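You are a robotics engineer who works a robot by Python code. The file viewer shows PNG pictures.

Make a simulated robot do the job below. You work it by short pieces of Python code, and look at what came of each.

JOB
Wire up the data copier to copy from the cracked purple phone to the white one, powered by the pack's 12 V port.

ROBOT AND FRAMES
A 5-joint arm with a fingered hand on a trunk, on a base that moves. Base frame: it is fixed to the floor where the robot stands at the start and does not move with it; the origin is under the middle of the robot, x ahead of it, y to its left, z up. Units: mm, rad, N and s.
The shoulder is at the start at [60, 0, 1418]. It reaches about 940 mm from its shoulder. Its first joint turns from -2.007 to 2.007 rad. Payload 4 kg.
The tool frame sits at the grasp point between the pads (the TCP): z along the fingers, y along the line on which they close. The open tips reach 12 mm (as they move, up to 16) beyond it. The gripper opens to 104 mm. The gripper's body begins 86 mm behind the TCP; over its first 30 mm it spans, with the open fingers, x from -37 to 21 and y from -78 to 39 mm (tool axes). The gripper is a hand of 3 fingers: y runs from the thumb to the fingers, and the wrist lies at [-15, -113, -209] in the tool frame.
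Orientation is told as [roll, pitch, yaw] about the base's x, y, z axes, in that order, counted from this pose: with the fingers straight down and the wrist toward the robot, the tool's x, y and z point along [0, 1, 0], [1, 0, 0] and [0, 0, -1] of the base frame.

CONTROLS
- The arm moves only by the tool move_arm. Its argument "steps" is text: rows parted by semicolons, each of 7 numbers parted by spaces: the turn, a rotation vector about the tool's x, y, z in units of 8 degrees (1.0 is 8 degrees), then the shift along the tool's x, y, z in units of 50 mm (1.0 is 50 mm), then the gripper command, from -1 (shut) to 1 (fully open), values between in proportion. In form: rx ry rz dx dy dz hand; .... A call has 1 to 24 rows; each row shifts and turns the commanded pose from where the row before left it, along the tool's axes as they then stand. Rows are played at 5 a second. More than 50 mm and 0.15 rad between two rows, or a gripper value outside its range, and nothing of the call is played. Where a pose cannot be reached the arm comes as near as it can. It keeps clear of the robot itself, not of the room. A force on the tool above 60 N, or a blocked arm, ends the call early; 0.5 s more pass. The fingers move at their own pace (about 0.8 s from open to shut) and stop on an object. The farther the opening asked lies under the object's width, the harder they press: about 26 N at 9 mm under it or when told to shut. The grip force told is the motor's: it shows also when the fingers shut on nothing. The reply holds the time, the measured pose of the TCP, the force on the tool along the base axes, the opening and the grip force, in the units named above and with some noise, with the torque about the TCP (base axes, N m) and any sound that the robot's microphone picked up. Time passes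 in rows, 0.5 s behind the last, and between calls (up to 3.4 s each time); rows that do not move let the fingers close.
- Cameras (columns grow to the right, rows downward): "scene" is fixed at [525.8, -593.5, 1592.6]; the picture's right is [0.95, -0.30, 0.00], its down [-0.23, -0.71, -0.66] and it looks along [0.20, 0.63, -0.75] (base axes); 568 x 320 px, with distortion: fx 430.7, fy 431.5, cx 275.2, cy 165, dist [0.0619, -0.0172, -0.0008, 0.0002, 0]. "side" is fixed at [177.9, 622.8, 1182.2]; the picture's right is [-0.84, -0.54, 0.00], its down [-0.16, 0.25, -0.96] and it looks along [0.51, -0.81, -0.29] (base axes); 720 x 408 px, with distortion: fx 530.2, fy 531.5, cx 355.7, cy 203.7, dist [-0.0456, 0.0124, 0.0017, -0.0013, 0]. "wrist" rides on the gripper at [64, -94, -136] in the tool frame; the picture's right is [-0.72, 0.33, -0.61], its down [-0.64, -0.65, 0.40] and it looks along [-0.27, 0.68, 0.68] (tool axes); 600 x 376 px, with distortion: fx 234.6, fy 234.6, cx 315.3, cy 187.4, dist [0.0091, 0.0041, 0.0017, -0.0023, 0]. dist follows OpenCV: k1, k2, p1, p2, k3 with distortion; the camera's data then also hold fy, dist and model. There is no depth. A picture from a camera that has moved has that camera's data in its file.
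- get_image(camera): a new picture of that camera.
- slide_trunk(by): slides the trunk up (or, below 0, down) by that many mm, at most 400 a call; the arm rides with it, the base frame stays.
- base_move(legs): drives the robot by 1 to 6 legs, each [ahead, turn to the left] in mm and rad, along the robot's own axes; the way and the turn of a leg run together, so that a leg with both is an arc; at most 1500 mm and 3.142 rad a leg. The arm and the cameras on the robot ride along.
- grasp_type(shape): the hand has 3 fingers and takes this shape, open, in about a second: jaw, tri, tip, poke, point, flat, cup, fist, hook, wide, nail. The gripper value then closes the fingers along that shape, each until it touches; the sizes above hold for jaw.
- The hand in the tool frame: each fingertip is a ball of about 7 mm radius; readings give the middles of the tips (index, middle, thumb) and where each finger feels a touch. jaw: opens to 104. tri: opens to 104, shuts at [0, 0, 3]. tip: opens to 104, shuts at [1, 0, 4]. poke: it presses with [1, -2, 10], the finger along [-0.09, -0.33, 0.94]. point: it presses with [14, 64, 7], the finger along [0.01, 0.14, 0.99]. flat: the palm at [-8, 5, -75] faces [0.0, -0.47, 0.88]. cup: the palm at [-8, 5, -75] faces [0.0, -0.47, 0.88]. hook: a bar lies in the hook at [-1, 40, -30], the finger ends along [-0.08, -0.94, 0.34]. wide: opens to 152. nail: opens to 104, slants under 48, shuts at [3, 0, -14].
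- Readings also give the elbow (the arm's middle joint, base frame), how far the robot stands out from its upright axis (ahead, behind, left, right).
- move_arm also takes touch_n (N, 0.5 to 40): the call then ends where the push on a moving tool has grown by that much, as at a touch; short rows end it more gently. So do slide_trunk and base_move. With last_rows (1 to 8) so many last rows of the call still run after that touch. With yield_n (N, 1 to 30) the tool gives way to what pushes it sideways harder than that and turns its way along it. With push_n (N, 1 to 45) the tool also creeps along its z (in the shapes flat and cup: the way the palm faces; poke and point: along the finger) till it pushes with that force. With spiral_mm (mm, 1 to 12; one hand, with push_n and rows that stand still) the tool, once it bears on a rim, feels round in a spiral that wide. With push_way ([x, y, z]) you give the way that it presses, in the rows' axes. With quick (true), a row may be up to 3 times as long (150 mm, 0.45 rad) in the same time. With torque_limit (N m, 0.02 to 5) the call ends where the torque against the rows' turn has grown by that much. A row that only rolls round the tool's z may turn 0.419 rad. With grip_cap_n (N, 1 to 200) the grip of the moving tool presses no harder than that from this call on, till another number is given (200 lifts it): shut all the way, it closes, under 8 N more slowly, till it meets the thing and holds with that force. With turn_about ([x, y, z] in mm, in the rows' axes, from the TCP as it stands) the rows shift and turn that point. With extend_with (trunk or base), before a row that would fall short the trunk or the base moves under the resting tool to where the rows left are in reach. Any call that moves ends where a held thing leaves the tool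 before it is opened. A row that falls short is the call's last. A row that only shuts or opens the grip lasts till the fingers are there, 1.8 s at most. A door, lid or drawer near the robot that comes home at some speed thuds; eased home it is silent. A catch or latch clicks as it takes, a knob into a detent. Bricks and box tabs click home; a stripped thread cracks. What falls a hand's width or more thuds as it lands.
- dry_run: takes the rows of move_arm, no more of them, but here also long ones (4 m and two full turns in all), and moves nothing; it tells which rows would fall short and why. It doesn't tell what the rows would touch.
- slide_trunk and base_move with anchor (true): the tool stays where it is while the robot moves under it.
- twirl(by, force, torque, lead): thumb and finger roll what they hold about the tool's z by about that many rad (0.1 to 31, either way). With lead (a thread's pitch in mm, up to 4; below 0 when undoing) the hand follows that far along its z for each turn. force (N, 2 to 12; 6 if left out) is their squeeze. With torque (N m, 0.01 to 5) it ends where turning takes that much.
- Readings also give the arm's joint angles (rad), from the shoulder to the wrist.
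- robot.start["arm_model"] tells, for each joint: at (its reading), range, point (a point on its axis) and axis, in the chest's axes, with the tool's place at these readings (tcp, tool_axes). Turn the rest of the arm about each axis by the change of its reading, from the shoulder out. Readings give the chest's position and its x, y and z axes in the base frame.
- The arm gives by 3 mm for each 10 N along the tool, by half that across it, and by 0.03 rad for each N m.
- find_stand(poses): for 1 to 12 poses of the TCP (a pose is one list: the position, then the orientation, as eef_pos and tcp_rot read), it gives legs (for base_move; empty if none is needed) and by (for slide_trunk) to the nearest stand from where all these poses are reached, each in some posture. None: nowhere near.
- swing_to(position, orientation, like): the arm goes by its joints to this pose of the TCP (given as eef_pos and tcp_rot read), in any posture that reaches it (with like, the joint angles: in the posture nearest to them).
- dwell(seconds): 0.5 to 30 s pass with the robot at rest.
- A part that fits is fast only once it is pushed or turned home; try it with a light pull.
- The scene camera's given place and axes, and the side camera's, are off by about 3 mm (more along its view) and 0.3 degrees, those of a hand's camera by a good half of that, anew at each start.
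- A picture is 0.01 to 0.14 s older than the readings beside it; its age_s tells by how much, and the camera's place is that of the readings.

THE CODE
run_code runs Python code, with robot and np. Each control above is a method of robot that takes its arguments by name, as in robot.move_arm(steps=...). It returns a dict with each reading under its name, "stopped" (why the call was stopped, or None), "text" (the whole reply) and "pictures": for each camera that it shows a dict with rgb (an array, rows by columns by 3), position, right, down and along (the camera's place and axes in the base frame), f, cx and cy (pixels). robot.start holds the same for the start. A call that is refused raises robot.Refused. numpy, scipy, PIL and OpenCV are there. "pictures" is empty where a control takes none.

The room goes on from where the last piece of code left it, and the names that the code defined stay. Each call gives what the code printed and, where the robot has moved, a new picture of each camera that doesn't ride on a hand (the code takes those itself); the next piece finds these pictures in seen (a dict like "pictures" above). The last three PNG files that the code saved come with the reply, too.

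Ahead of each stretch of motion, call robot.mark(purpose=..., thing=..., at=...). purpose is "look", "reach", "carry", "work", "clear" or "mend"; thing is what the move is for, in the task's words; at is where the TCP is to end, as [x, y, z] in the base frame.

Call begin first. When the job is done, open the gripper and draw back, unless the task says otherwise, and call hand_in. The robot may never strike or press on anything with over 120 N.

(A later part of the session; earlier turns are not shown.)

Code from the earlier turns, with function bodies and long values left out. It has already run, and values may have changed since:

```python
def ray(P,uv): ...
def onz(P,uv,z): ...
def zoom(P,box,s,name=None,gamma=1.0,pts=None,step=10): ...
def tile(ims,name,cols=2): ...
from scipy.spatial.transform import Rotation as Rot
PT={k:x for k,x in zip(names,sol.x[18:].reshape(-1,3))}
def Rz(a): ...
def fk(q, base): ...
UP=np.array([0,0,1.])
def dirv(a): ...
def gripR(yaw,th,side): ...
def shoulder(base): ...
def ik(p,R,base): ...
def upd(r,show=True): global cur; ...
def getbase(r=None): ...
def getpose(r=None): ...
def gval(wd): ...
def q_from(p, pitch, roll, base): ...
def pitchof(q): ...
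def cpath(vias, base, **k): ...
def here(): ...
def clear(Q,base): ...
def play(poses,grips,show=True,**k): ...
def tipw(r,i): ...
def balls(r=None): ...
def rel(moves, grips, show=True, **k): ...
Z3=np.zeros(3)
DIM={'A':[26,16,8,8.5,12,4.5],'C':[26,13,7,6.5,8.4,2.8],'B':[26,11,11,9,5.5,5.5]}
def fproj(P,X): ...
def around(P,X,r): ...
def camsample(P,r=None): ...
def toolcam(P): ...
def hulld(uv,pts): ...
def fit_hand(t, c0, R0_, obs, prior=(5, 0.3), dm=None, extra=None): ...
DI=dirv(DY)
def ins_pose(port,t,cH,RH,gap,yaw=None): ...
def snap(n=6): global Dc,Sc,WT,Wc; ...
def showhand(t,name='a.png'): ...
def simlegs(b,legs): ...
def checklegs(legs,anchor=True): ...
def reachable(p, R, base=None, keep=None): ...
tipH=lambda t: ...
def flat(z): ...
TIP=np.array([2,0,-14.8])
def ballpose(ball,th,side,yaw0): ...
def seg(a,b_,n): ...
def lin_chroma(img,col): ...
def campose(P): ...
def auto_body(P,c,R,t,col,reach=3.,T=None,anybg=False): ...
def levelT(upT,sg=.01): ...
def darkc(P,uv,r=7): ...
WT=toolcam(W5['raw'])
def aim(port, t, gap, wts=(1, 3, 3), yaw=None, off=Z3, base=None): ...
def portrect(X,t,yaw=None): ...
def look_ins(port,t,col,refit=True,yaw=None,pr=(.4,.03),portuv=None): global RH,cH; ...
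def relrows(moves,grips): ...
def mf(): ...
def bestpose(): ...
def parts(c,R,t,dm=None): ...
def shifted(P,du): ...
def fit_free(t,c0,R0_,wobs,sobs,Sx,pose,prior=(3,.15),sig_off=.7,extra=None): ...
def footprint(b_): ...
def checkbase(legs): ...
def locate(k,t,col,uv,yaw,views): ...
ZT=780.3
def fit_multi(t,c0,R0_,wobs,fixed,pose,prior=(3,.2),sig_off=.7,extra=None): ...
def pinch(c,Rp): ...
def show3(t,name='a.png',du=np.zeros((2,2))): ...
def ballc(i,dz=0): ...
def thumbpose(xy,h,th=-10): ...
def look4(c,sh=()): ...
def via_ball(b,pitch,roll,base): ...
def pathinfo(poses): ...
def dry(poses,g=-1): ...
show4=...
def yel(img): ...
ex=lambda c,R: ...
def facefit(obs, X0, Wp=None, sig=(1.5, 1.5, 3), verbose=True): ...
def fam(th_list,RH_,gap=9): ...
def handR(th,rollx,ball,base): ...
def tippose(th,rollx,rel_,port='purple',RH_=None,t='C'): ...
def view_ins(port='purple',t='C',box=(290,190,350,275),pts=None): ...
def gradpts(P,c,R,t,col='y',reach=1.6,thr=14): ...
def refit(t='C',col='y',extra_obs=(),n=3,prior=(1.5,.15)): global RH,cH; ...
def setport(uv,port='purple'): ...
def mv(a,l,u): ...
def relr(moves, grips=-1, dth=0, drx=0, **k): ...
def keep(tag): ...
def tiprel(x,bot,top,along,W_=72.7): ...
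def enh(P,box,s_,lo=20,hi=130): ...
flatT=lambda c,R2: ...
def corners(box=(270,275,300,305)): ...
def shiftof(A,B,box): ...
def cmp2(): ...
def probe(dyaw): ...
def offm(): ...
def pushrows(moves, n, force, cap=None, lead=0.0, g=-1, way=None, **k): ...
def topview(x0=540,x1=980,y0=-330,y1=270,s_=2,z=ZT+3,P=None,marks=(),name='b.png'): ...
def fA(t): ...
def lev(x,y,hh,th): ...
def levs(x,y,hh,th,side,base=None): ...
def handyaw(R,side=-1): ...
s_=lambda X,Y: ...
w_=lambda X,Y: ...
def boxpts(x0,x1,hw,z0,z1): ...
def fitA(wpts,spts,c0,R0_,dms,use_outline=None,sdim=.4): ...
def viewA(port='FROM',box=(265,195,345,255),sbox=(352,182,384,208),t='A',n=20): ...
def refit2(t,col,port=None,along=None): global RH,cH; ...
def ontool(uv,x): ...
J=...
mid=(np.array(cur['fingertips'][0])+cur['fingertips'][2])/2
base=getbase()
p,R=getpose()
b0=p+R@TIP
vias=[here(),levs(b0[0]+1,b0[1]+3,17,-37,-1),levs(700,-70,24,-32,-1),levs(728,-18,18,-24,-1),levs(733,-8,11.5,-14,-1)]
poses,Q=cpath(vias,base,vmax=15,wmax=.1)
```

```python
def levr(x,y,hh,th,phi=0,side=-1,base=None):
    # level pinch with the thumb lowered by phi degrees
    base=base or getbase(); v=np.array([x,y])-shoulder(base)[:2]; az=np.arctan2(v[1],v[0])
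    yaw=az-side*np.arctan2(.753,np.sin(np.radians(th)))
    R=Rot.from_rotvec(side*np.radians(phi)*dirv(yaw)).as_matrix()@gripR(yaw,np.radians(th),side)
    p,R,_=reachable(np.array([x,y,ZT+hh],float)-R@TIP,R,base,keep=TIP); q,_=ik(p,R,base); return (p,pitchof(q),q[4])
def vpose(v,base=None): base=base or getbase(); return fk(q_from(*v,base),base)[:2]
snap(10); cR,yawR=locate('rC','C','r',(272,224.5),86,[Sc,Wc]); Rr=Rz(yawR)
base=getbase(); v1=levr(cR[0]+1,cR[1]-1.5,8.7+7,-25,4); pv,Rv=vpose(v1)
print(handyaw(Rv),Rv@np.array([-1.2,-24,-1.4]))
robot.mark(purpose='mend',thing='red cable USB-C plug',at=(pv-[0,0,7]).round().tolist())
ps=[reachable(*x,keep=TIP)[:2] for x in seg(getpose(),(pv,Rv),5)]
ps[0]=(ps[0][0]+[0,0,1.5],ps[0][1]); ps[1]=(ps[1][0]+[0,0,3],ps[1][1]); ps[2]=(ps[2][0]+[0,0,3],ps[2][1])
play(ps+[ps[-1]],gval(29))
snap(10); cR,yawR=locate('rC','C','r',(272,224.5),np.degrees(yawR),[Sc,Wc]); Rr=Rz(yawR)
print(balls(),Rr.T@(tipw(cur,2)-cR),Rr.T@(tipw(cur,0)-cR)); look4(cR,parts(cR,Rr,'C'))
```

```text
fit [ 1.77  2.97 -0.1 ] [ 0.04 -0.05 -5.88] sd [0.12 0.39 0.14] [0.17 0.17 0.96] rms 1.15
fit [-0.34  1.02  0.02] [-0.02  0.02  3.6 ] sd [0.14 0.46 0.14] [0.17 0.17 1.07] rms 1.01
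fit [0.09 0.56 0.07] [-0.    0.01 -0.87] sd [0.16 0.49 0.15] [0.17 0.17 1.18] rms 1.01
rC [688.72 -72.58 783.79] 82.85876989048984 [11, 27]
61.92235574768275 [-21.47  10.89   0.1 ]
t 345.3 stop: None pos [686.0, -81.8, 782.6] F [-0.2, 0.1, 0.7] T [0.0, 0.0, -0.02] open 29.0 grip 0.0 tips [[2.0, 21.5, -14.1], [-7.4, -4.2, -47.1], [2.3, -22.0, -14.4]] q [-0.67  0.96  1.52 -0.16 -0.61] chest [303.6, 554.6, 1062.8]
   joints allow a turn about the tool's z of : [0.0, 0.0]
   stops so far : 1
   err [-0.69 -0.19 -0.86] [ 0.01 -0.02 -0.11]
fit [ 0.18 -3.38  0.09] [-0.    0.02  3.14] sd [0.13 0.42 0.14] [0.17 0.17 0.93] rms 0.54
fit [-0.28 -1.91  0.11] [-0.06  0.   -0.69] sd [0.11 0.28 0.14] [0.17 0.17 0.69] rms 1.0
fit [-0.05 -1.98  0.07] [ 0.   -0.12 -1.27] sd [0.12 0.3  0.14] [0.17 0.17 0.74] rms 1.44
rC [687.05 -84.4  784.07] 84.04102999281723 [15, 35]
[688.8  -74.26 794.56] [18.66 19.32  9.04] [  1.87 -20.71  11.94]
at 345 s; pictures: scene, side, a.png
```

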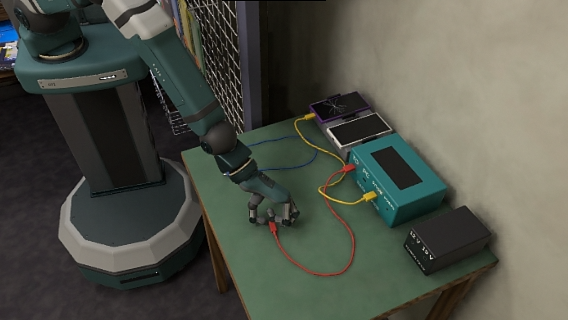

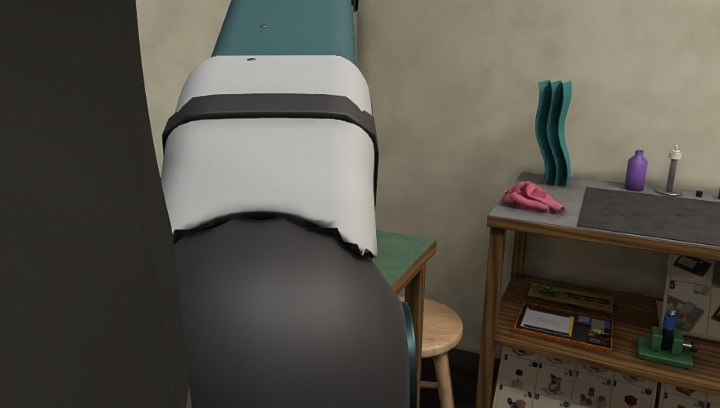

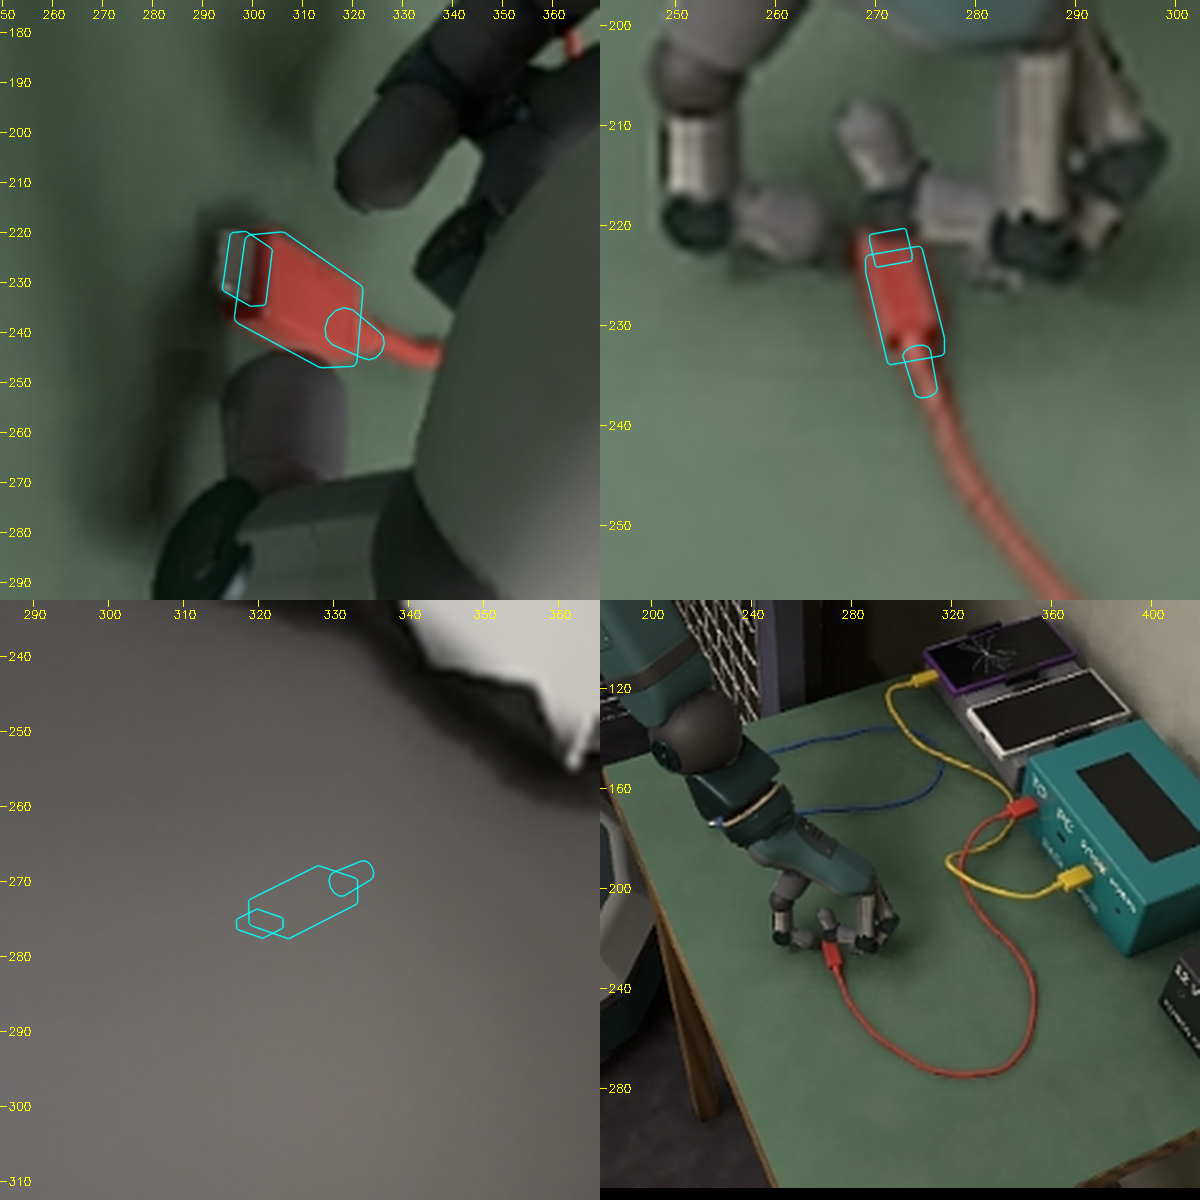

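```python
cS,yS=locate('rC','C','r',(272,225.5),85,[Sc]); c_=(cS*.7+cR*.3); Rr=Rz(np.radians(84.5)); e_=Rr.T@(balls()-c_); print(e_)
dxy=Rr@[-1.0-e_[0],-1.0-e_[1],0]; dz_=tipw(cur,2)[2]-(ZT+8.0)-2.0
rel([dxy*.6+[0,0,-dz_*.4],dxy*.4+[0,0,-dz_*.6]],gval(29),show=False)
rel([Z3]*4,gval(29),push_n=3,push_way=-UP)
print([tipw(cur,i).round(1) for i in range(3)],Rr.T@(balls()-c_))
if cur.get('touch') or cur['contact_force'][2]>1.2:
    rel([Z3]*8,-1,push_n=3,push_way=-UP,grip_cap_n=6)
    snap(10); print([tipw(cur,i).round(1) for i in range(3)])
    p,R=getpose(); ft=np.array(cur['fingertips']); mid=(ft[0]+ft[2])/2
    Rw=Rz(np.radians(66)); cw=p+R@mid+Rw@[0,0,-3.]; cH=R.T@(cw-p); RH=R.T@Rw
    pts=refit2('C','r'); print(np.degrees(Rot.from_matrix(R@RH).as_euler('ZYX')), p+R@cH); show4('C')
```

```text
fit [0.57 0.15 0.  ] [0.   0.   5.59] sd [0.43 0.86 0.15] [0.17 0.17 3.16] rms 0.41
fit [-0.02  0.12 -0.  ] [-0.    0.    0.24] sd [0.42 0.88 0.15] [0.17 0.17 3.08] rms 0.38
fit [ 0.    0.05 -0.  ] [ 0.   -0.    0.04] sd [0.42 0.88 0.15] [0.17 0.17 3.07] rms 0.38
rC [686.95 -79.33 783.8 ] 90.87055918495363 [15]
[ 6.74 -1.19 10.68]
t 347.0 stop: None pos [684.8, -88.2, 777.0] F [0.1, 1.2, 4.5] T [0.07, 0.06, -0.01] open 29.3 grip 0.2 tips [[2.0, 21.5, -14.1], [-7.4, -4.2, -47.1], [1.2, -21.5, -14.7]] q [-0.66  0.99  1.48 -0.15 -0.61] chest [303.4, 555.0, 1062.9]
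   mean force : [-0.1, 0.27, 1.01]
   touch : [None, None, [6.2, -26.7, -7.8]]
   joints allow a turn about the tool's z of : [0.0, 0.0]
   stops so far : 1
[array([706.7, -91.2, 790.3]), array([684.8, -73.2, 822.4]), array([668.7, -71.1, 788.4])] [-0.27 -0.73  5.47]
t 349.8 stop: None pos [686.1, -87.6, 777.6] F [-0.3, 0.0, 3.6] T [0.01, 0.0, 0.0] open 8.8 grip 5.5 tips [[3.6, 7.0, -13.8], [-8.2, -3.2, -56.9], [2.3, -17.5, -15.3]] q [-0.66  0.98  1.49 -0.15 -0.61] chest [303.4, 555.0, 1062.8]
   mean force : [-0.22, -0.52, 3.15]
   touch : [[2.3, 2.1, -9.4], None, [3.0, -13.3, -12.0]]
   joints allow a turn about the tool's z of : [0.0, 0.0]
   stops so far : 1
[array([695.9, -82.6, 789. ]), array([688. , -69.8, 832.3]), array([674.1, -71.4, 789.3])]
fit [-1.12 -0.17 -0.4 ] [ 4.3   2.64 -2.65] sd [0.28 0.38 0.53] [1.61 0.87 1.1 ] rms 0.53
fit [ 0.06 -0.03 -0.01] [ 0.3   1.29 -1.57] sd [0.28 0.37 0.52] [1.57 0.81 1.12] rms 0.7
fit [-0.22 -0.04 -0.01] [ 0.06 -0.86  1.07] sd [0.28 0.37 0.53] [1.63 0.78 1.06] rms 0.52
fit [ 0.03 -0.01 -0.05] [ 0.31  0.13 -0.24] sd [0.28 0.37 0.52] [1.59 0.79 1.09] rms 0.56
ypr [56.3  3.3  4.9] pinch [ 0.8 -0.1  2.1]
[62.75  3.34  4.87] [684.28 -77.64 787.1 ]
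at 350 s; pictures: scene, side, a.png
```

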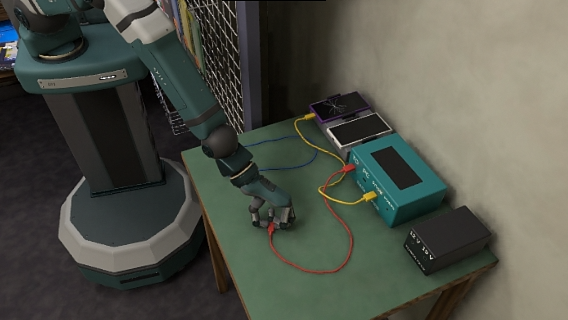

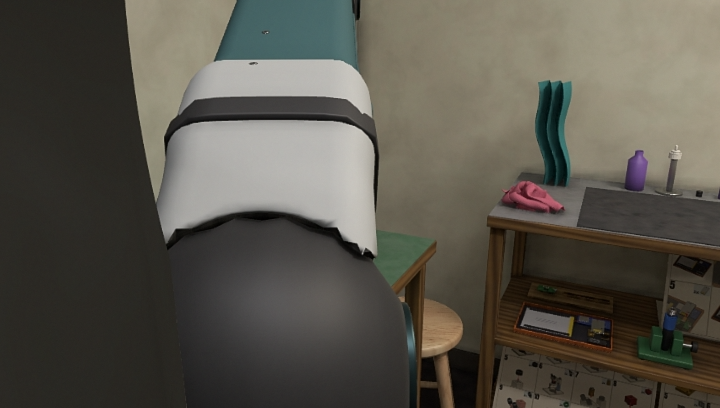

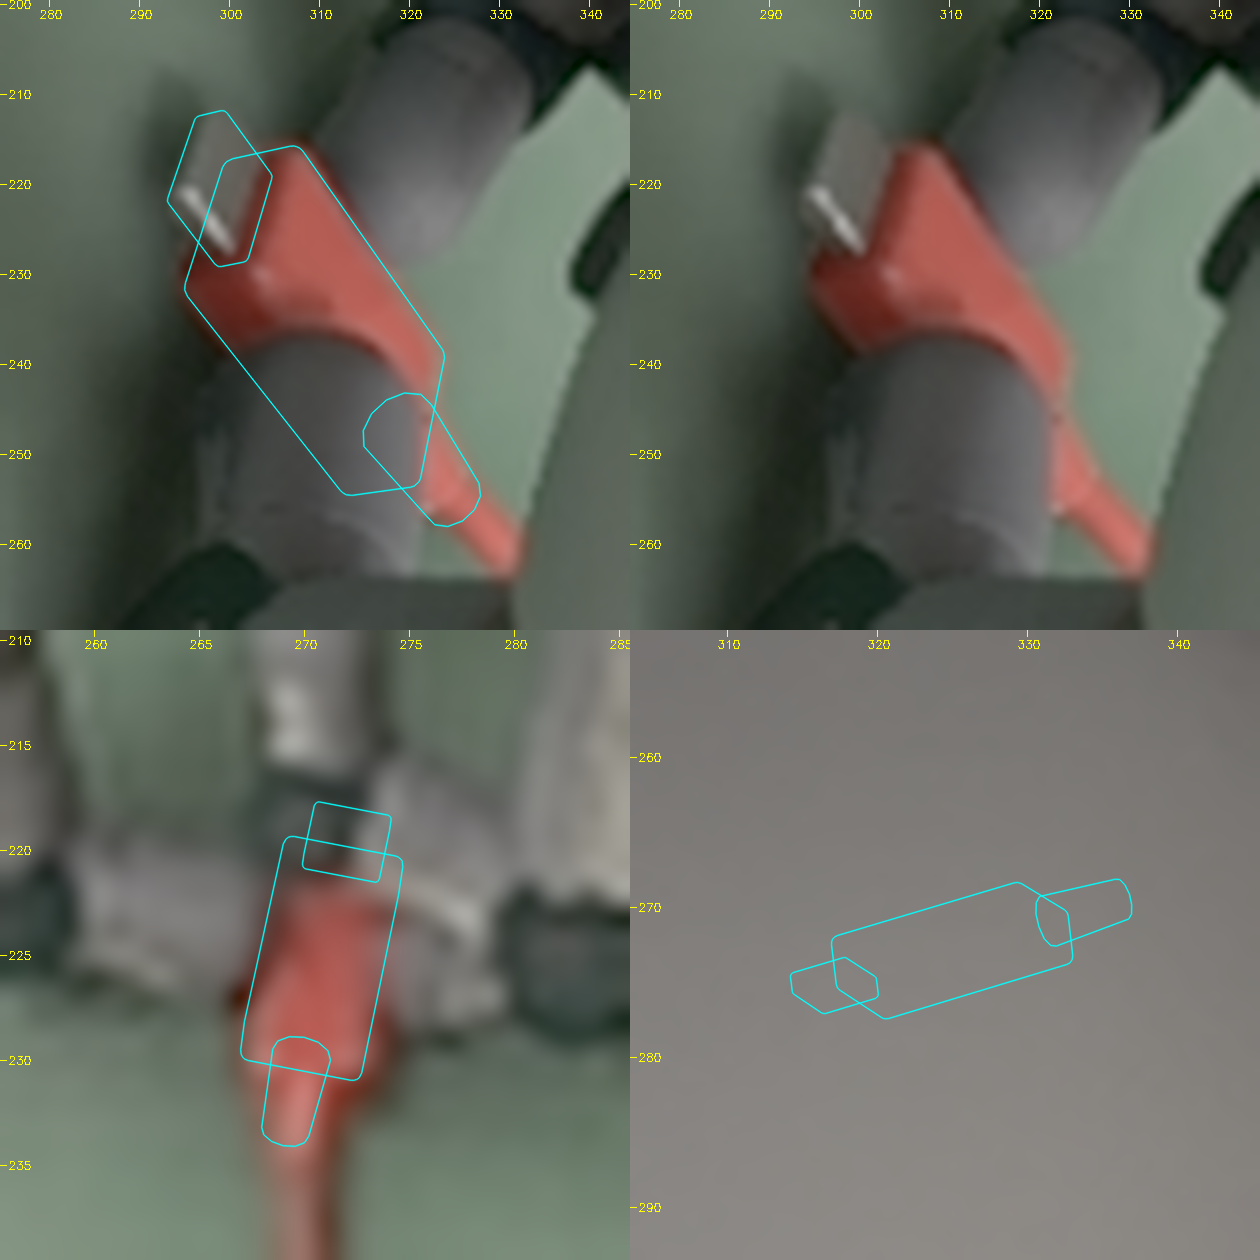

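```python
base=getbase(); p,R=getpose(); b0=p+R@TIP
vias=[here(),levr(b0[0]+5,b0[1]+6,11.6,-22,4),levr(706,-40,11.6,-5,3),levr(724,-12,11.6,16,2),levr(746,0,11.2,42,1)]
poses,Q=cpath(vias,base,vmax=10,wmax=.1); print(len(poses),clear(Q,base)); print([((p+R@TIP).round(1).tolist(),round(handyaw(R))) for p,R in poses])
if dry(poses):
    robot.mark(purpose='carry',thing='red cable USB-C plug',at=poses[-1][0].round().tolist())
    play(poses+[poses[-1]],-1,grip_cap_n=4.5)
    snap(10); p,R=getpose(); ft=np.array(cur['fingertips']); mid=(ft[0]+ft[2])/2
    Rw=Rz(np.radians(handyaw(R)+5))@Rot.from_euler('y',-8,degrees=True).as_matrix(); cw=p+R@mid+Rw@[0,0,-4.]; cH=R.T@(cw-p); RH=R.T@Rw
    pts=refit2('C','r'); print(np.degrees(Rot.from_matrix(R@RH).as_euler('ZYX')), p+R@cH,balls()); show4('C'); topview()
```

```text
18 (131, 'lim', array([1.2 , 1.23, 0.83, 1.5 , 2.03]))
[([692.7, -76.2, 791.5], 60), ([696.8, -68.6, 792.1], 57), ([699.7, -60.6, 792.2], 53), ([701.9, -52.4, 792.0], 49), ([704.1, -44.9, 791.9], 45), ([706.8, -38.2, 791.9], 41), ([709.7, -32.1, 792.0], 37), ([712.8, -26.4, 792.1], 33), ([715.9, -21.2, 792.1], 28), ([719.2, -16.8, 792.0], 24), ([722.6, -13.2, 792.0], 20), ([726.1, -10.4, 791.8], 16), ([729.7, -7.8, 791.8], 12), ([733.3, -5.4, 791.8], 9), ([737.0, -3.3, 791.8], 5), ([740.7, -1.6, 791.7], 2), ([744.5, -0.4, 791.6], -1), ([746.0, -0.0, 791.5], -2)]
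dry ok
t 353.8 stop: None pos [753.5, -0.5, 776.0] F [-0.4, 0.2, 0.5] T [0.03, 0.05, 0.02] open 9.6 grip 2.7 tips [[3.6, 7.0, -13.8], [-7.8, -2.6, -53.7], [1.0, -18.1, -14.8]] q [-0.75  0.96  1.74 -0.51  0.96] chest [303.6, 554.8, 1062.8]
   touch : [[2.1, 2.5, -11.7], None, [1.9, -11.6, -10.1]]
   joints allow a turn about the tool's z of : [0.0, 0.0]
   stops so far : 1
   err [-0.91 -0.02 -3.17] [-0.14  0.18  0.05]
fit [-0.81  0.58 -1.21] [0.17 5.01 4.96] sd [0.29 0.37 0.57] [4.49 3.53 2.65] rms 0.65
fit [-0.04 -0.31 -1.52] [ 6.6  -1.41  1.47] sd [0.22 0.3  0.46] [2.36 1.61 1.24] rms 1.0
fit [ 0.46 -0.64 -1.13] [ 3.89 -0.93  0.74] sd [0.21 0.27 0.41] [1.8  1.31 1.18] rms 1.14
fit [ 0.16 -0.17 -0.25] [ 0.89  0.15 -0.33] sd [0.21 0.27 0.4 ] [1.71 1.26 1.22] rms 1.15
ypr [ 3.5 -5.3 11. ] pinch [ 2.3 -0.9  1.1]
[ 9.94 -5.27 10.95] [743.53   6.24 787.01] [745.86   5.53 788.08]
at 354 s; pictures: scene, side, a.png, b.png
```

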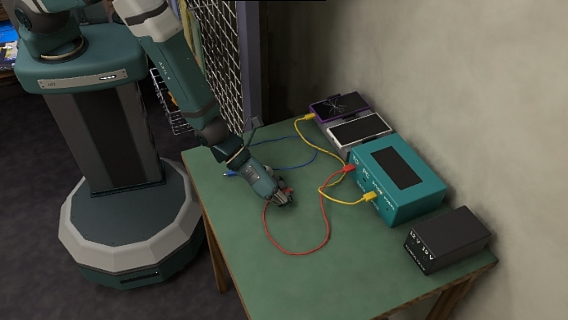

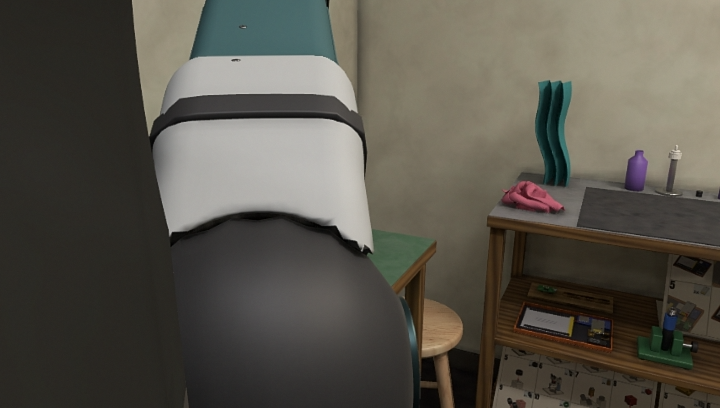

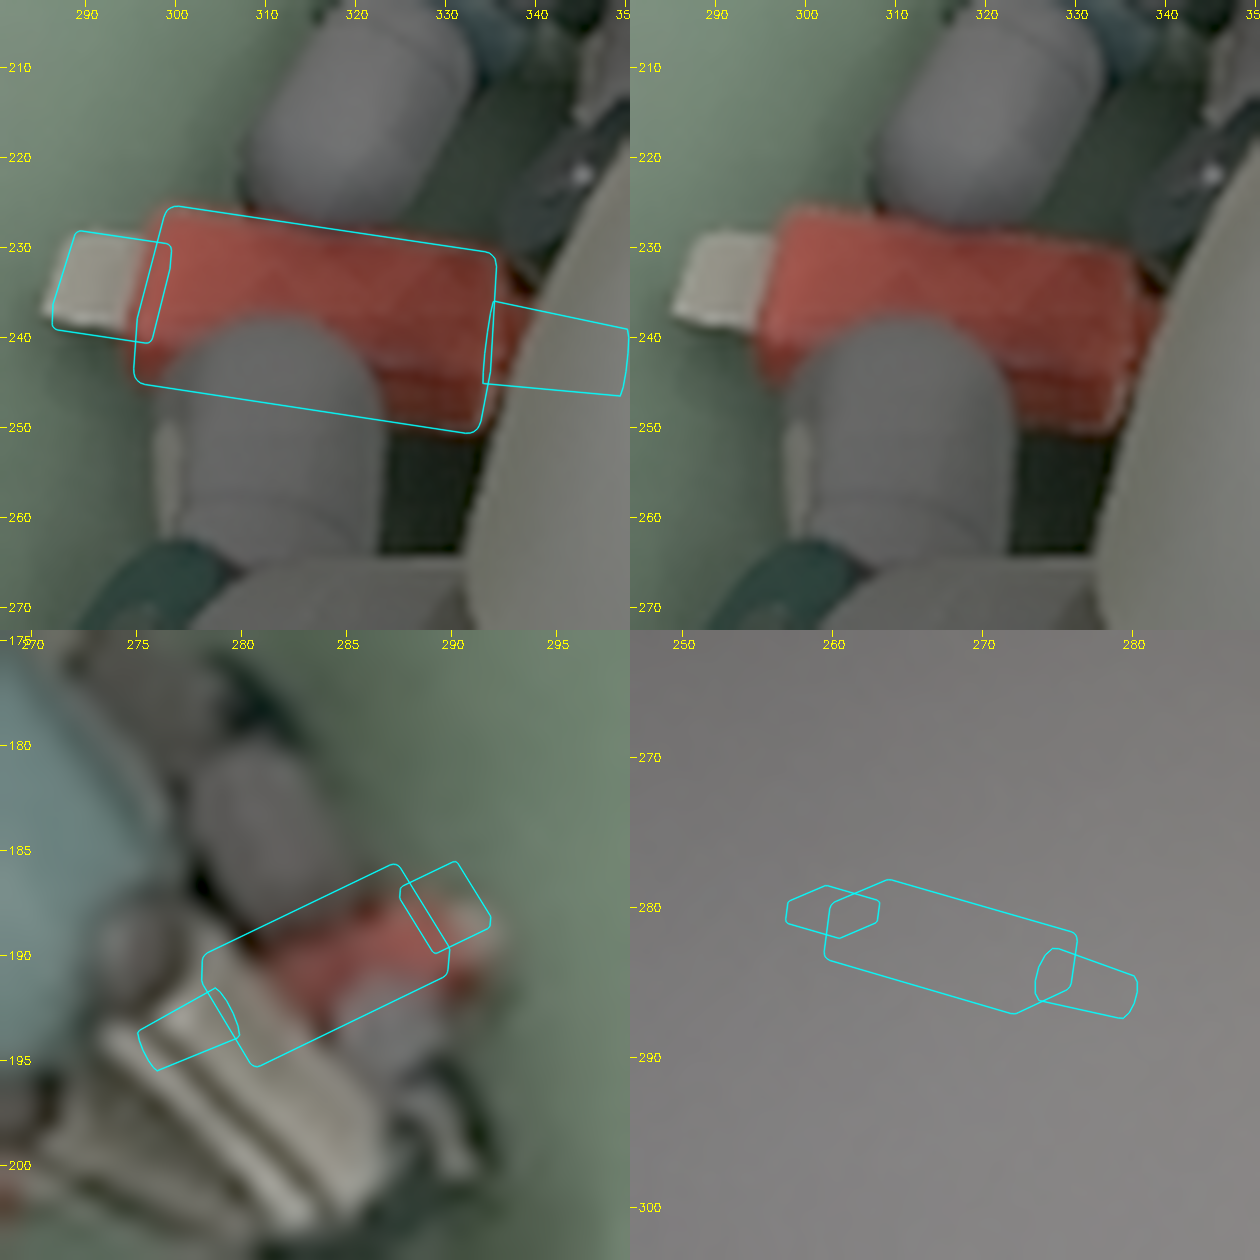

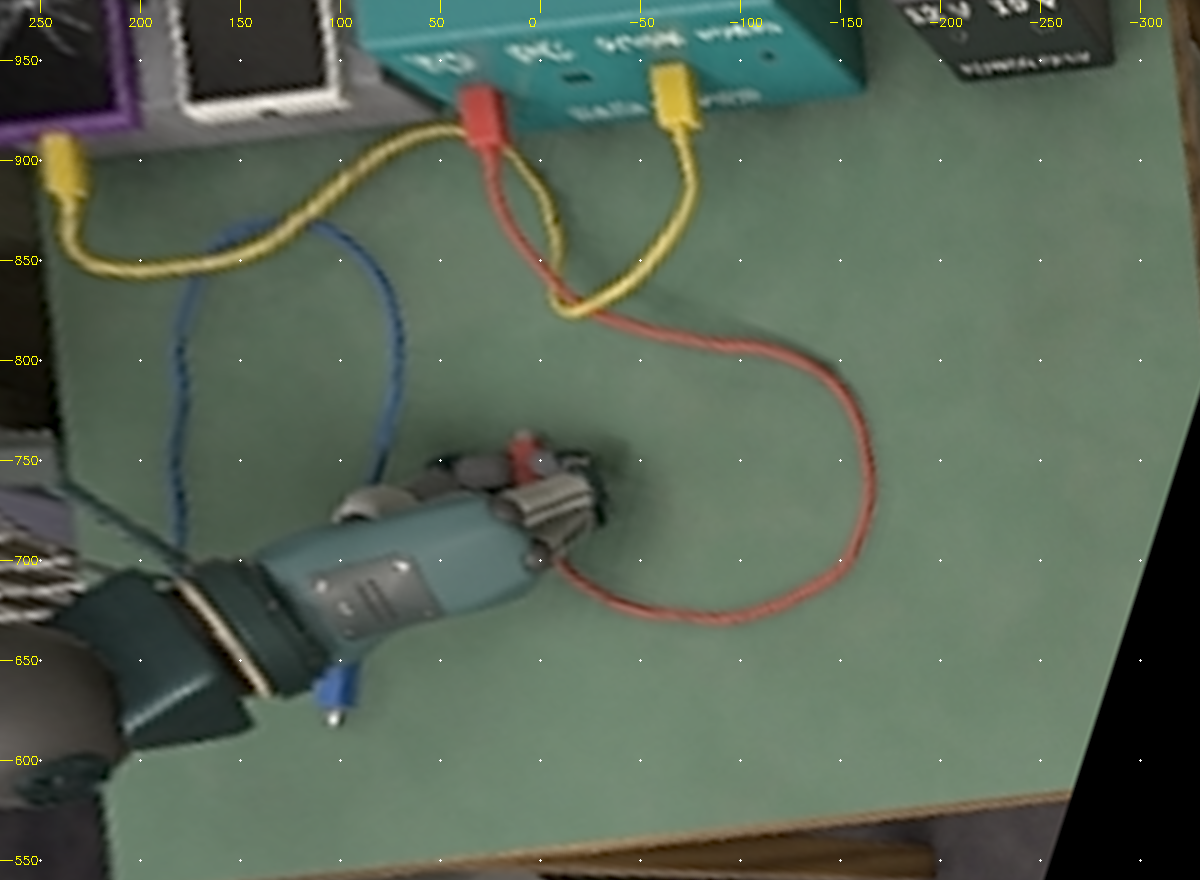

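```python
d_=dirv(np.radians(8)); w_=np.cross(UP,d_)
robot.mark(purpose='reach',thing='red cable USB-C plug',at=(getpose()[0]-8*d_).round().tolist())
rel([[0,0,.6],Z3,-3*d_+1.0*w_,-3.5*d_+.8*w_,-1.5*d_,Z3,Z3],gval(22))
snap(10); p,R=getpose(); c=onz(Sc,(286,191),ZT+4); Rw=Rz(np.radians(18)); cH=R.T@(c-p); RH=R.T@Rw
for it,rc in enumerate((4,3,2,1.6)):
    pts=gradpts(WT,cH,RH,'C','r',reach=rc); cH,RH=fit_hand('C',cH,RH,[(WT,None,0,pts,.5)],prior=(4,.3),extra=lambda c,R_:flat(ZT+3.8)(p+R@c,R@R_))
print(np.degrees(Rot.from_matrix(R@RH).as_euler('ZYX')),p+R@cH,[ (RH.T@(np.array(cur['fingertips'][i])-cH)).round(1) for i in(0,2)]); show4('C')
```

```text
t 356.0 stop: None pos [747.1, 0.9, 777.5] F [-0.5, -0.2, -0.7] T [0.01, 0.02, -0.04] open 24.1 grip 0.0 tips [[1.8, 18.7, -13.8], [-8.3, -3.9, -46.5], [1.6, -19.5, -15.2]] q [-0.74  0.95  1.76 -0.52  0.96] chest [303.6, 554.7, 1062.8]
   mean force : [0.17, -0.18, -0.12]
   joints allow a turn about the tool's z of : [0.0, 0.0]
   stops so far : 1
fit [0.33 0.45 0.82] [0.16 0.03 1.79] sd [0.09 0.13 0.16] [0.17 0.17 0.62] rms 2.89
fit [-0.03 -0.5  -0.27] [-0.08  0.02  4.23] sd [0.08 0.13 0.16] [0.17 0.17 0.57] rms 2.06
fit [ 0.01 -0.34 -0.14] [-0.05  0.01  0.83] sd [0.08 0.12 0.16] [0.17 0.17 0.55] rms 1.24
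fit [-0.07 -0.02 -0.09] [-0.01 -0.    0.42] sd [0.08 0.12 0.16] [0.17 0.17 0.55] rms 1.07
[25.28  0.06  0.03] [748.71   5.55 784.2 ] [array([-18.8, -16.3,   5.2]), array([-2.3, 18.1,  5.3])]
at 356 s; pictures: scene, side, a.png
```

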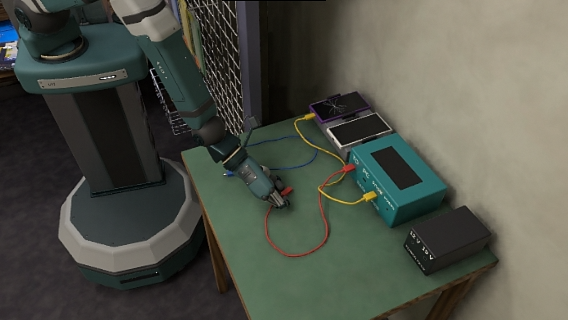

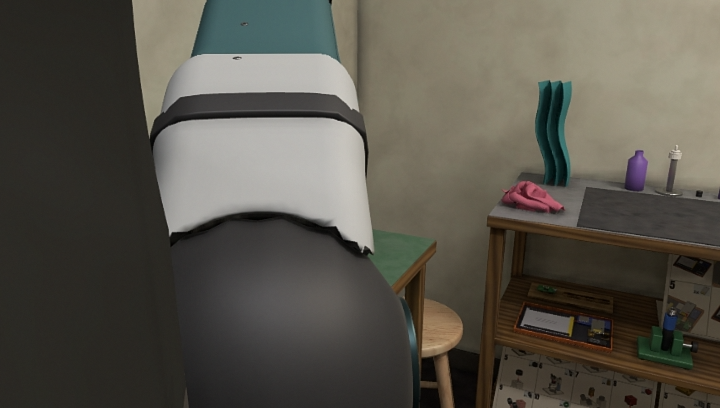

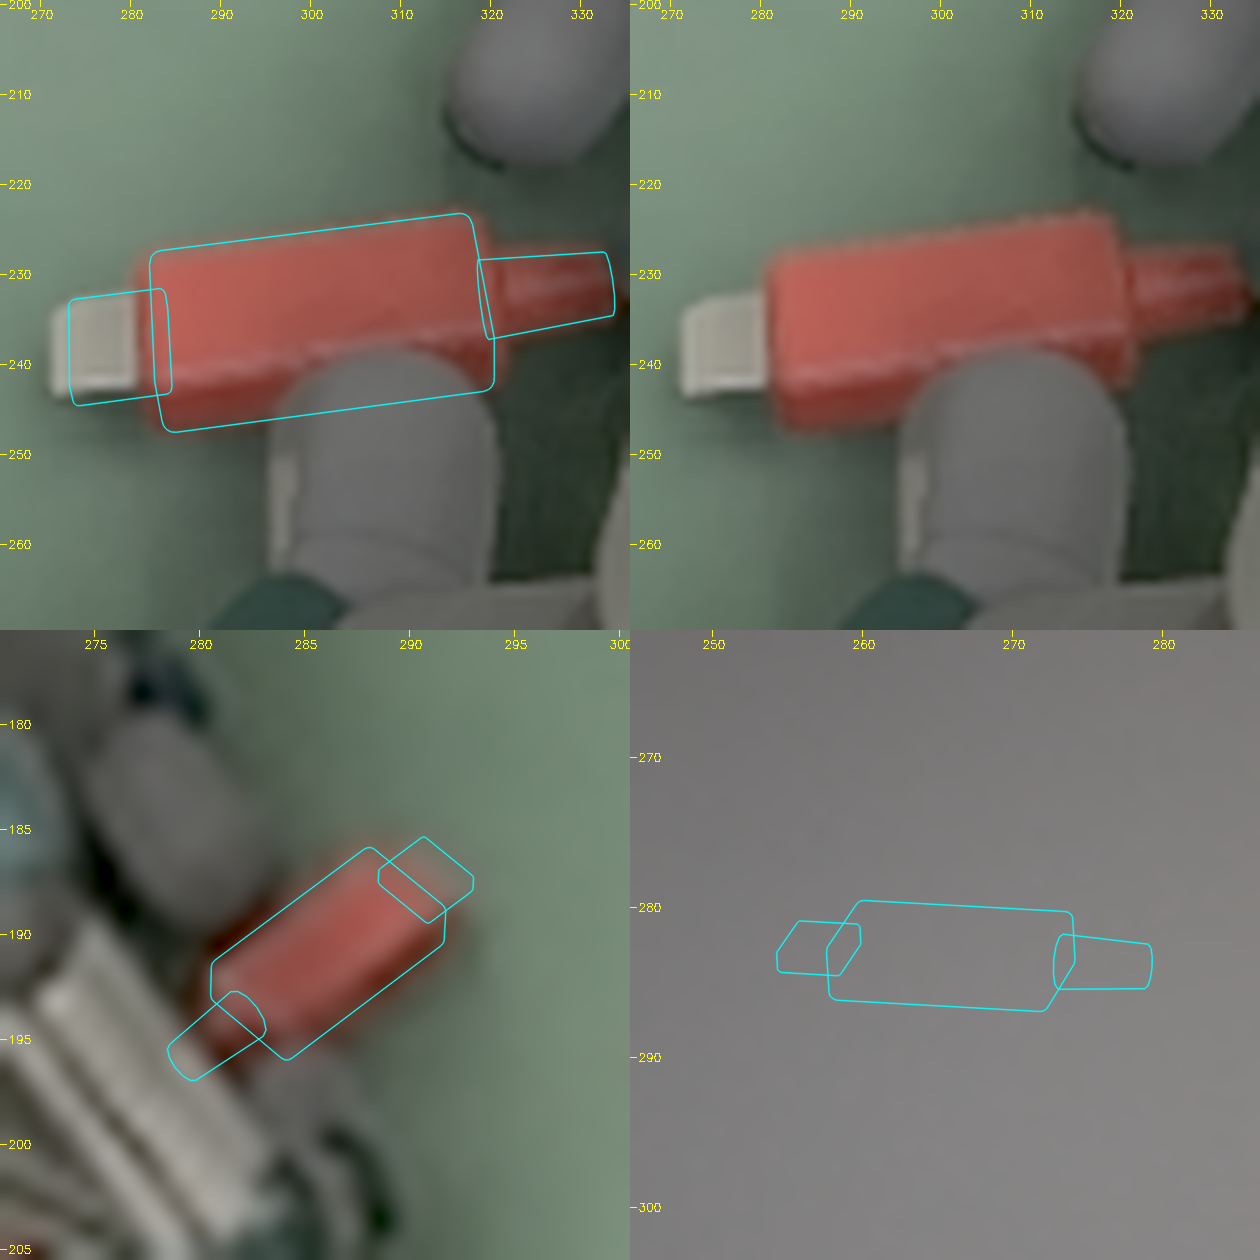

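```python
def fitdims(t,c0,R0_,pts,dms,ex):
    def f(x):
        c=c0+x[:3]; Rr_=R0_@Rot.from_rotvec(x[3:6]).as_matrix(); dm=np.array(dms,float); dm[:3]+=x[6:9]
        return np.r_[x[:3]/4,x[3:6]/.3,x[6:9]/np.array([2,1,.6]),hulld(fproj(WT,parts(c,Rr_,t,dm)[0]),pts)/.5,ex(c,Rr_)]
    x=np.zeros(9); stp=np.array([.1,.1,.1,.005,.005,.005,.1,.1,.1])
    for it in range(30):
        r=f(x); J=np.array([(f(x+e)-f(x-e))/2 for e in np.diag(stp)]).T; x=x+.7*stp*np.linalg.solve(J.T@J,-J.T@r)
    dm=np.array(dms,float); dm[:3]+=x[6:9]; print('dims',dm.round(1),'rms',np.sqrt((f(x)**2).mean()).round(2)); return c0+x[:3],R0_@Rot.from_rotvec(x[3:6]).as_matrix(),list(dm)
pts=gradpts(WT,cH,RH,'C','r',reach=2.2)
cH,RH,dmC=fitdims('C',cH,RH,pts,DIM['C'],lambda c,R_:flat(ZT+3.6)(p+R@c,R@R_)); DIM['C']=dmC
Rr=R@RH; cR=p+R@cH; e_=Rr.T@(balls()-cR); print(e_)
dxy=Rr@[-4.8-e_[0],-1.0-e_[1],0]; dxy[2]=0
rel([dxy*.6,dxy*.4],gval(24),show=False)
rel([Z3]*4,gval(24),push_n=3,push_way=-UP)
print([tipw(cur,i).round(1) for i in range(3)],Rr.T@(balls()-cR)); snap(8); zoom(WT,(265,195,345,270),10,'a.png',gamma=.6);
```

```text
dims [26.9 12.6  6.9  6.5  8.4  2.8] rms 0.58
[-10.29   1.34   5.56]
t 358.0 stop: None pos [752.0, -0.1, 775.5] F [0.0, -1.3, 3.3] T [0.02, 0.04, 0.0] open 24.6 grip 0.0 tips [[1.8, 19.8, -13.7], [-8.3, -4.6, -47.1], [3.7, -19.9, -15.5]] q [-0.75  0.96  1.75 -0.52  0.96] chest [303.4, 554.9, 1062.8]
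   mean force : [-0.33, 0.08, 1.92]
   touch : [None, [-12.4, 6.1, -23.9], [-1.9, -21.2, -7.6]]
   joints allow a turn about the tool's z of : [0.0, 0.0]
   stops so far : 1
[array([743.5, -19.4, 787.3]), array([714.4,   6.3, 804.7]), array([745. ,  20.3, 789. ])] [-5.96 -2.28  4.26]
at 358 s; pictures: scene, side, a.png
```

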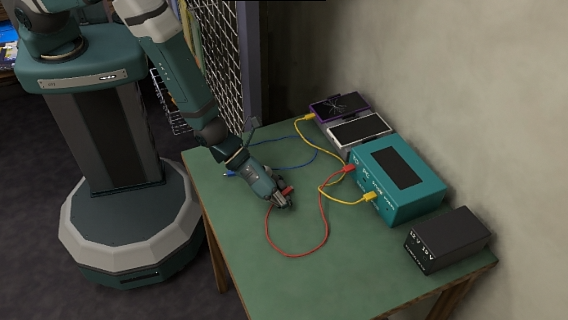

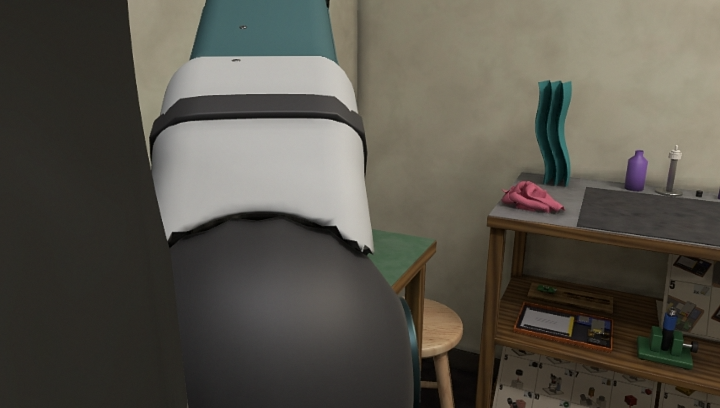

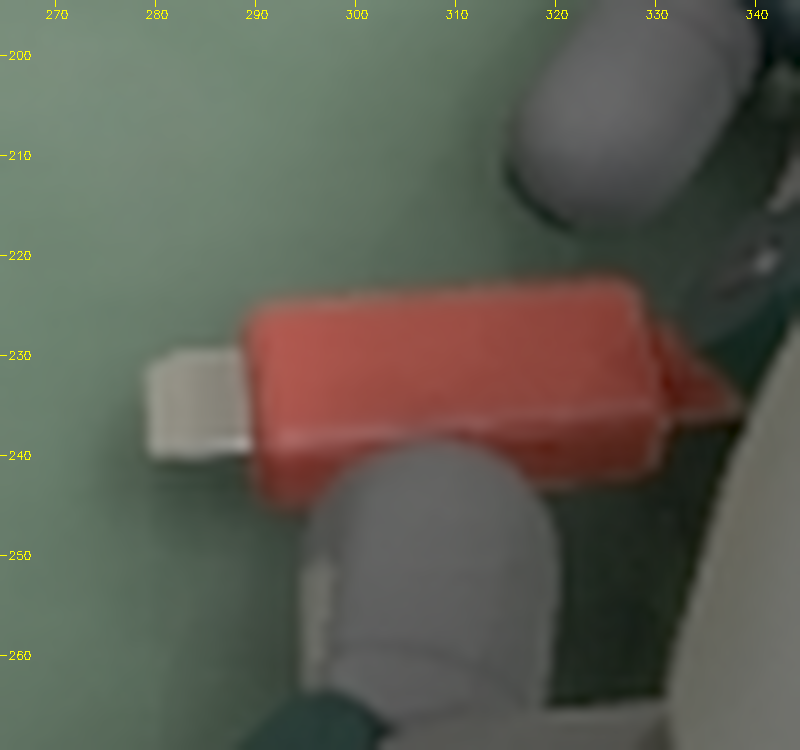

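```python
rel([Z3]*8,-1,push_n=3,push_way=-UP,grip_cap_n=6)
snap(12); print([tipw(cur,i).round(1) for i in range(3)])
p,R=getpose(); ft=np.array(cur['fingertips']); mid=(ft[0]+ft[2])/2
Rw=Rz(np.radians(6)); cw=p+R@mid+Rw@[4.5,0,-3.]; cH=R.T@(cw-p); RH=R.T@Rw
pts=refit2('C','r'); print(np.degrees(Rot.from_matrix(R@RH).as_euler('ZYX')), p+R@cH,handyaw(R)); show4('C')
```

```text
t 360.9 stop: None pos [752.8, 1.7, 773.6] F [-0.1, 0.5, 3.1] T [0.05, -0.02, 0.03] open 9.4 grip 6.2 tips [[4.4, 11.3, -14.3], [-8.5, -2.0, -58.0], [4.0, -13.7, -15.1]] q [-0.75  0.97  1.75 -0.53  0.96] chest [303.4, 554.9, 1062.8]
   mean force : [-0.13, 0.52, 2.11]
   touch : [[0.6, 7.3, -12.0], None, [3.7, -9.8, -9.8]]
   joints allow a turn about the tool's z of : [0.0, 0.0]
   stops so far : 1
[array([746.1,  -9.1, 787.4]), array([707.7,   5.9, 810.8]), array([746. ,  15.9, 787.2])]
fit [-0.62  0.04 -0.87] [ 7.89 -5.6   4.58] sd [0.21 0.3  0.45] [2.99 1.51 1.3 ] rms 0.75
fit [-0.05 -0.12  0.07] [-2.99 -0.14  0.19] sd [0.21 0.31 0.46] [2.54 1.62 1.5 ] rms 0.66
fit [-0.07  0.05  0.12] [-1.26  0.05 -0.18] sd [0.21 0.31 0.46] [2.6  1.7  1.47] rms 0.71
fit [-0.05  0.05  0.1 ] [-0.9   0.28 -0.23] sd [0.21 0.31 0.47] [2.73 1.77 1.47] rms 0.71
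ypr [ 3.6 -5.7  2.6] pinch [-3.2  0.3  3.4]
[ 9.97 -5.7   2.56] [749.58   3.88 784.18] -1.67324722093172
at 361 s; pictures: scene, side, a.png
```

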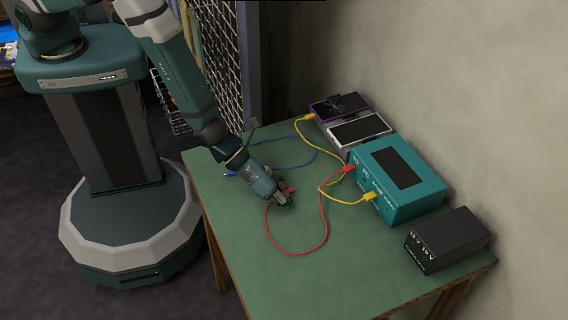

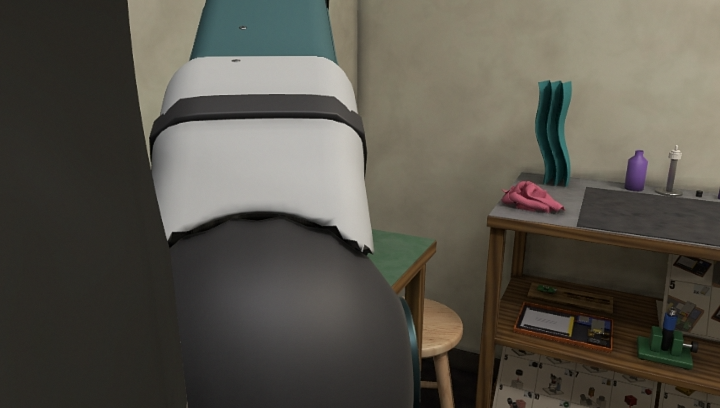

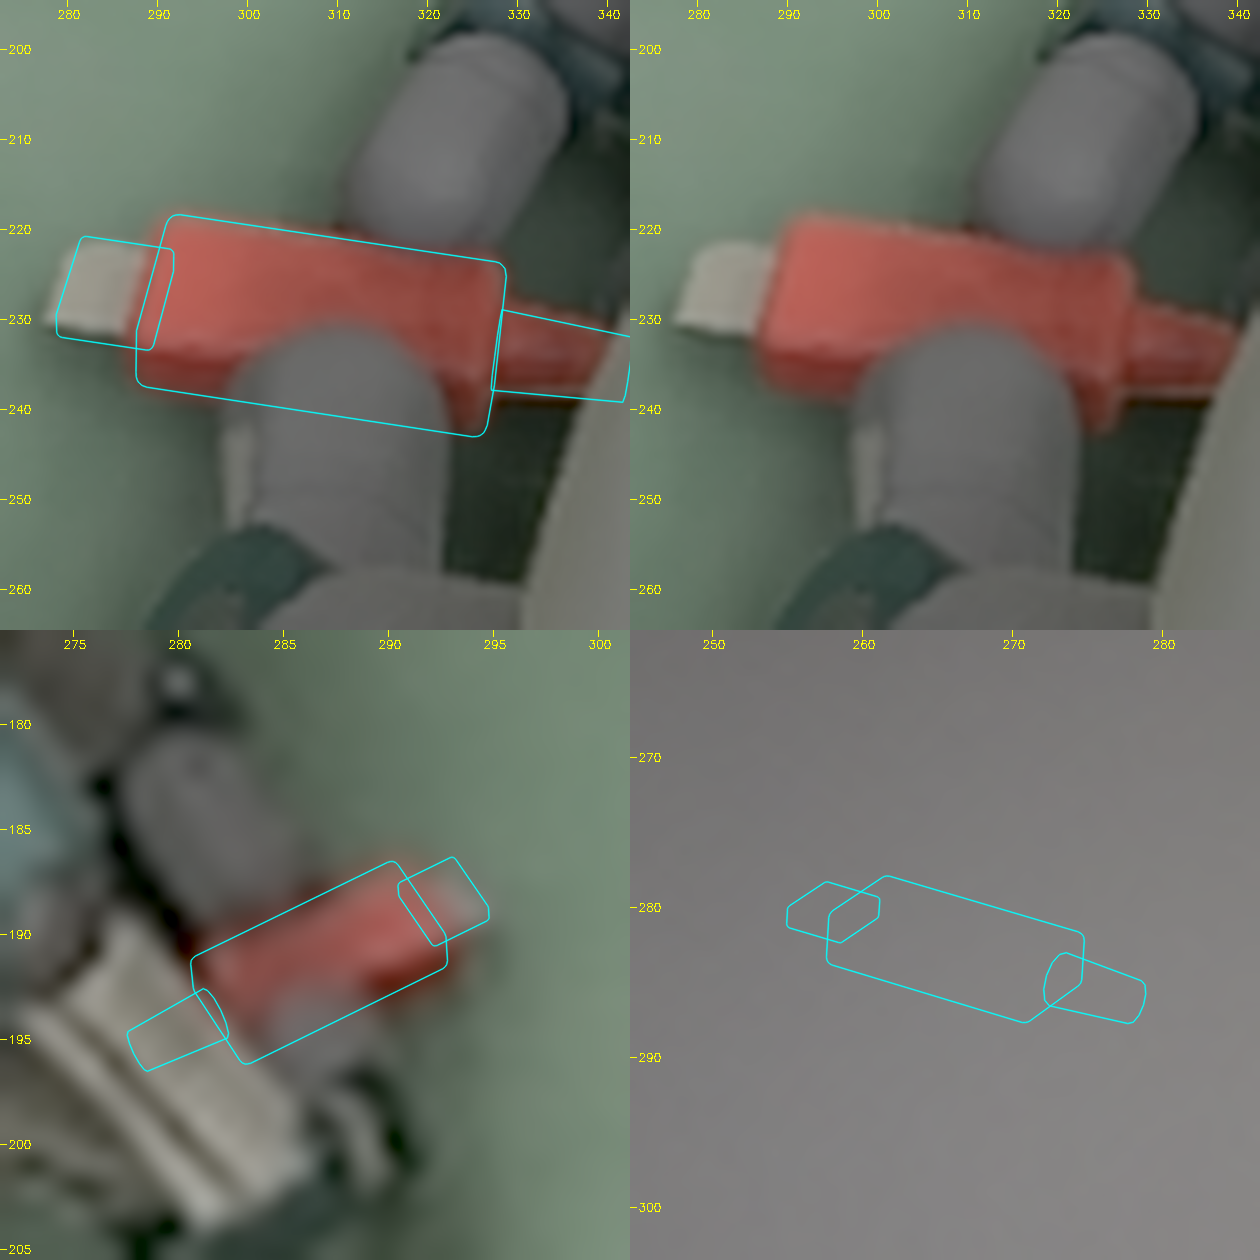

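```python
robot.mark(purpose='carry',thing='red cable USB-C plug',at=(PT['white']-10*DI-[0,0,10]).round().tolist())
relr([[0,0,4],[0,0,7],[2,1,8],[5,3,8],[7,4,7],[6,3,4],[0,0,0]],grip_cap_n=6)
snap(20); pts=refit2('C','r'); p,R=getpose(); print(np.degrees(Rot.from_matrix(R@RH).as_euler('ZYX')),handyaw(R))
tile([zoom(WT,(272,208,347,253),16,gamma=.7,step=5)],'b.png',1); show4('C')
```

```text
t 362.5 stop: None pos [770.0, 13.5, 811.3] F [0.0, -0.3, 0.3] T [-0.02, 0.02, 0.01] open 9.4 grip 3.0 tips [[3.2, 10.9, -13.1], [-9.4, -2.9, -53.7], [3.0, -13.7, -15.0]] q [-0.79  0.88  1.77 -0.46  0.96] chest [303.6, 554.8, 1062.8]
   touch : [[2.2, 5.5, -14.0], None, [3.9, -7.4, -12.4]]
   joints allow a turn about the tool's z of : [0.0, 0.0]
   stops so far : 1
   err [-1.46 -1.65 -0.3 ] [-0.06  0.11  0.02]
fit [ 0.09 -0.4  -0.14] [ 8.29 -3.39  2.87] sd [0.21 0.3  0.44] [2.02 1.33 1.3 ] rms 1.44
fit [-0.34  0.05  0.69] [-12.03   0.95  -0.96] sd [0.23 0.33 0.48] [3.33 1.77 1.53] rms 1.44
fit [-0.08 -0.13  0.07] [-6.25  0.31  0.51] sd [0.23 0.34 0.5 ] [4.39 2.2  1.39] rms 0.89
fit [-0.16  0.13  0.24] [-3.32 -0.26 -0.22] sd [0.23 0.33 0.49] [4.42 2.18 1.23] rms 0.85
ypr [  7.4  -8.2 -11. ] pinch [-3.7 -0.4  3.4]
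[ 13.83  -8.18 -11.01] 0.27480928251308656
at 363 s; pictures: scene, side, b.png, a.png
```

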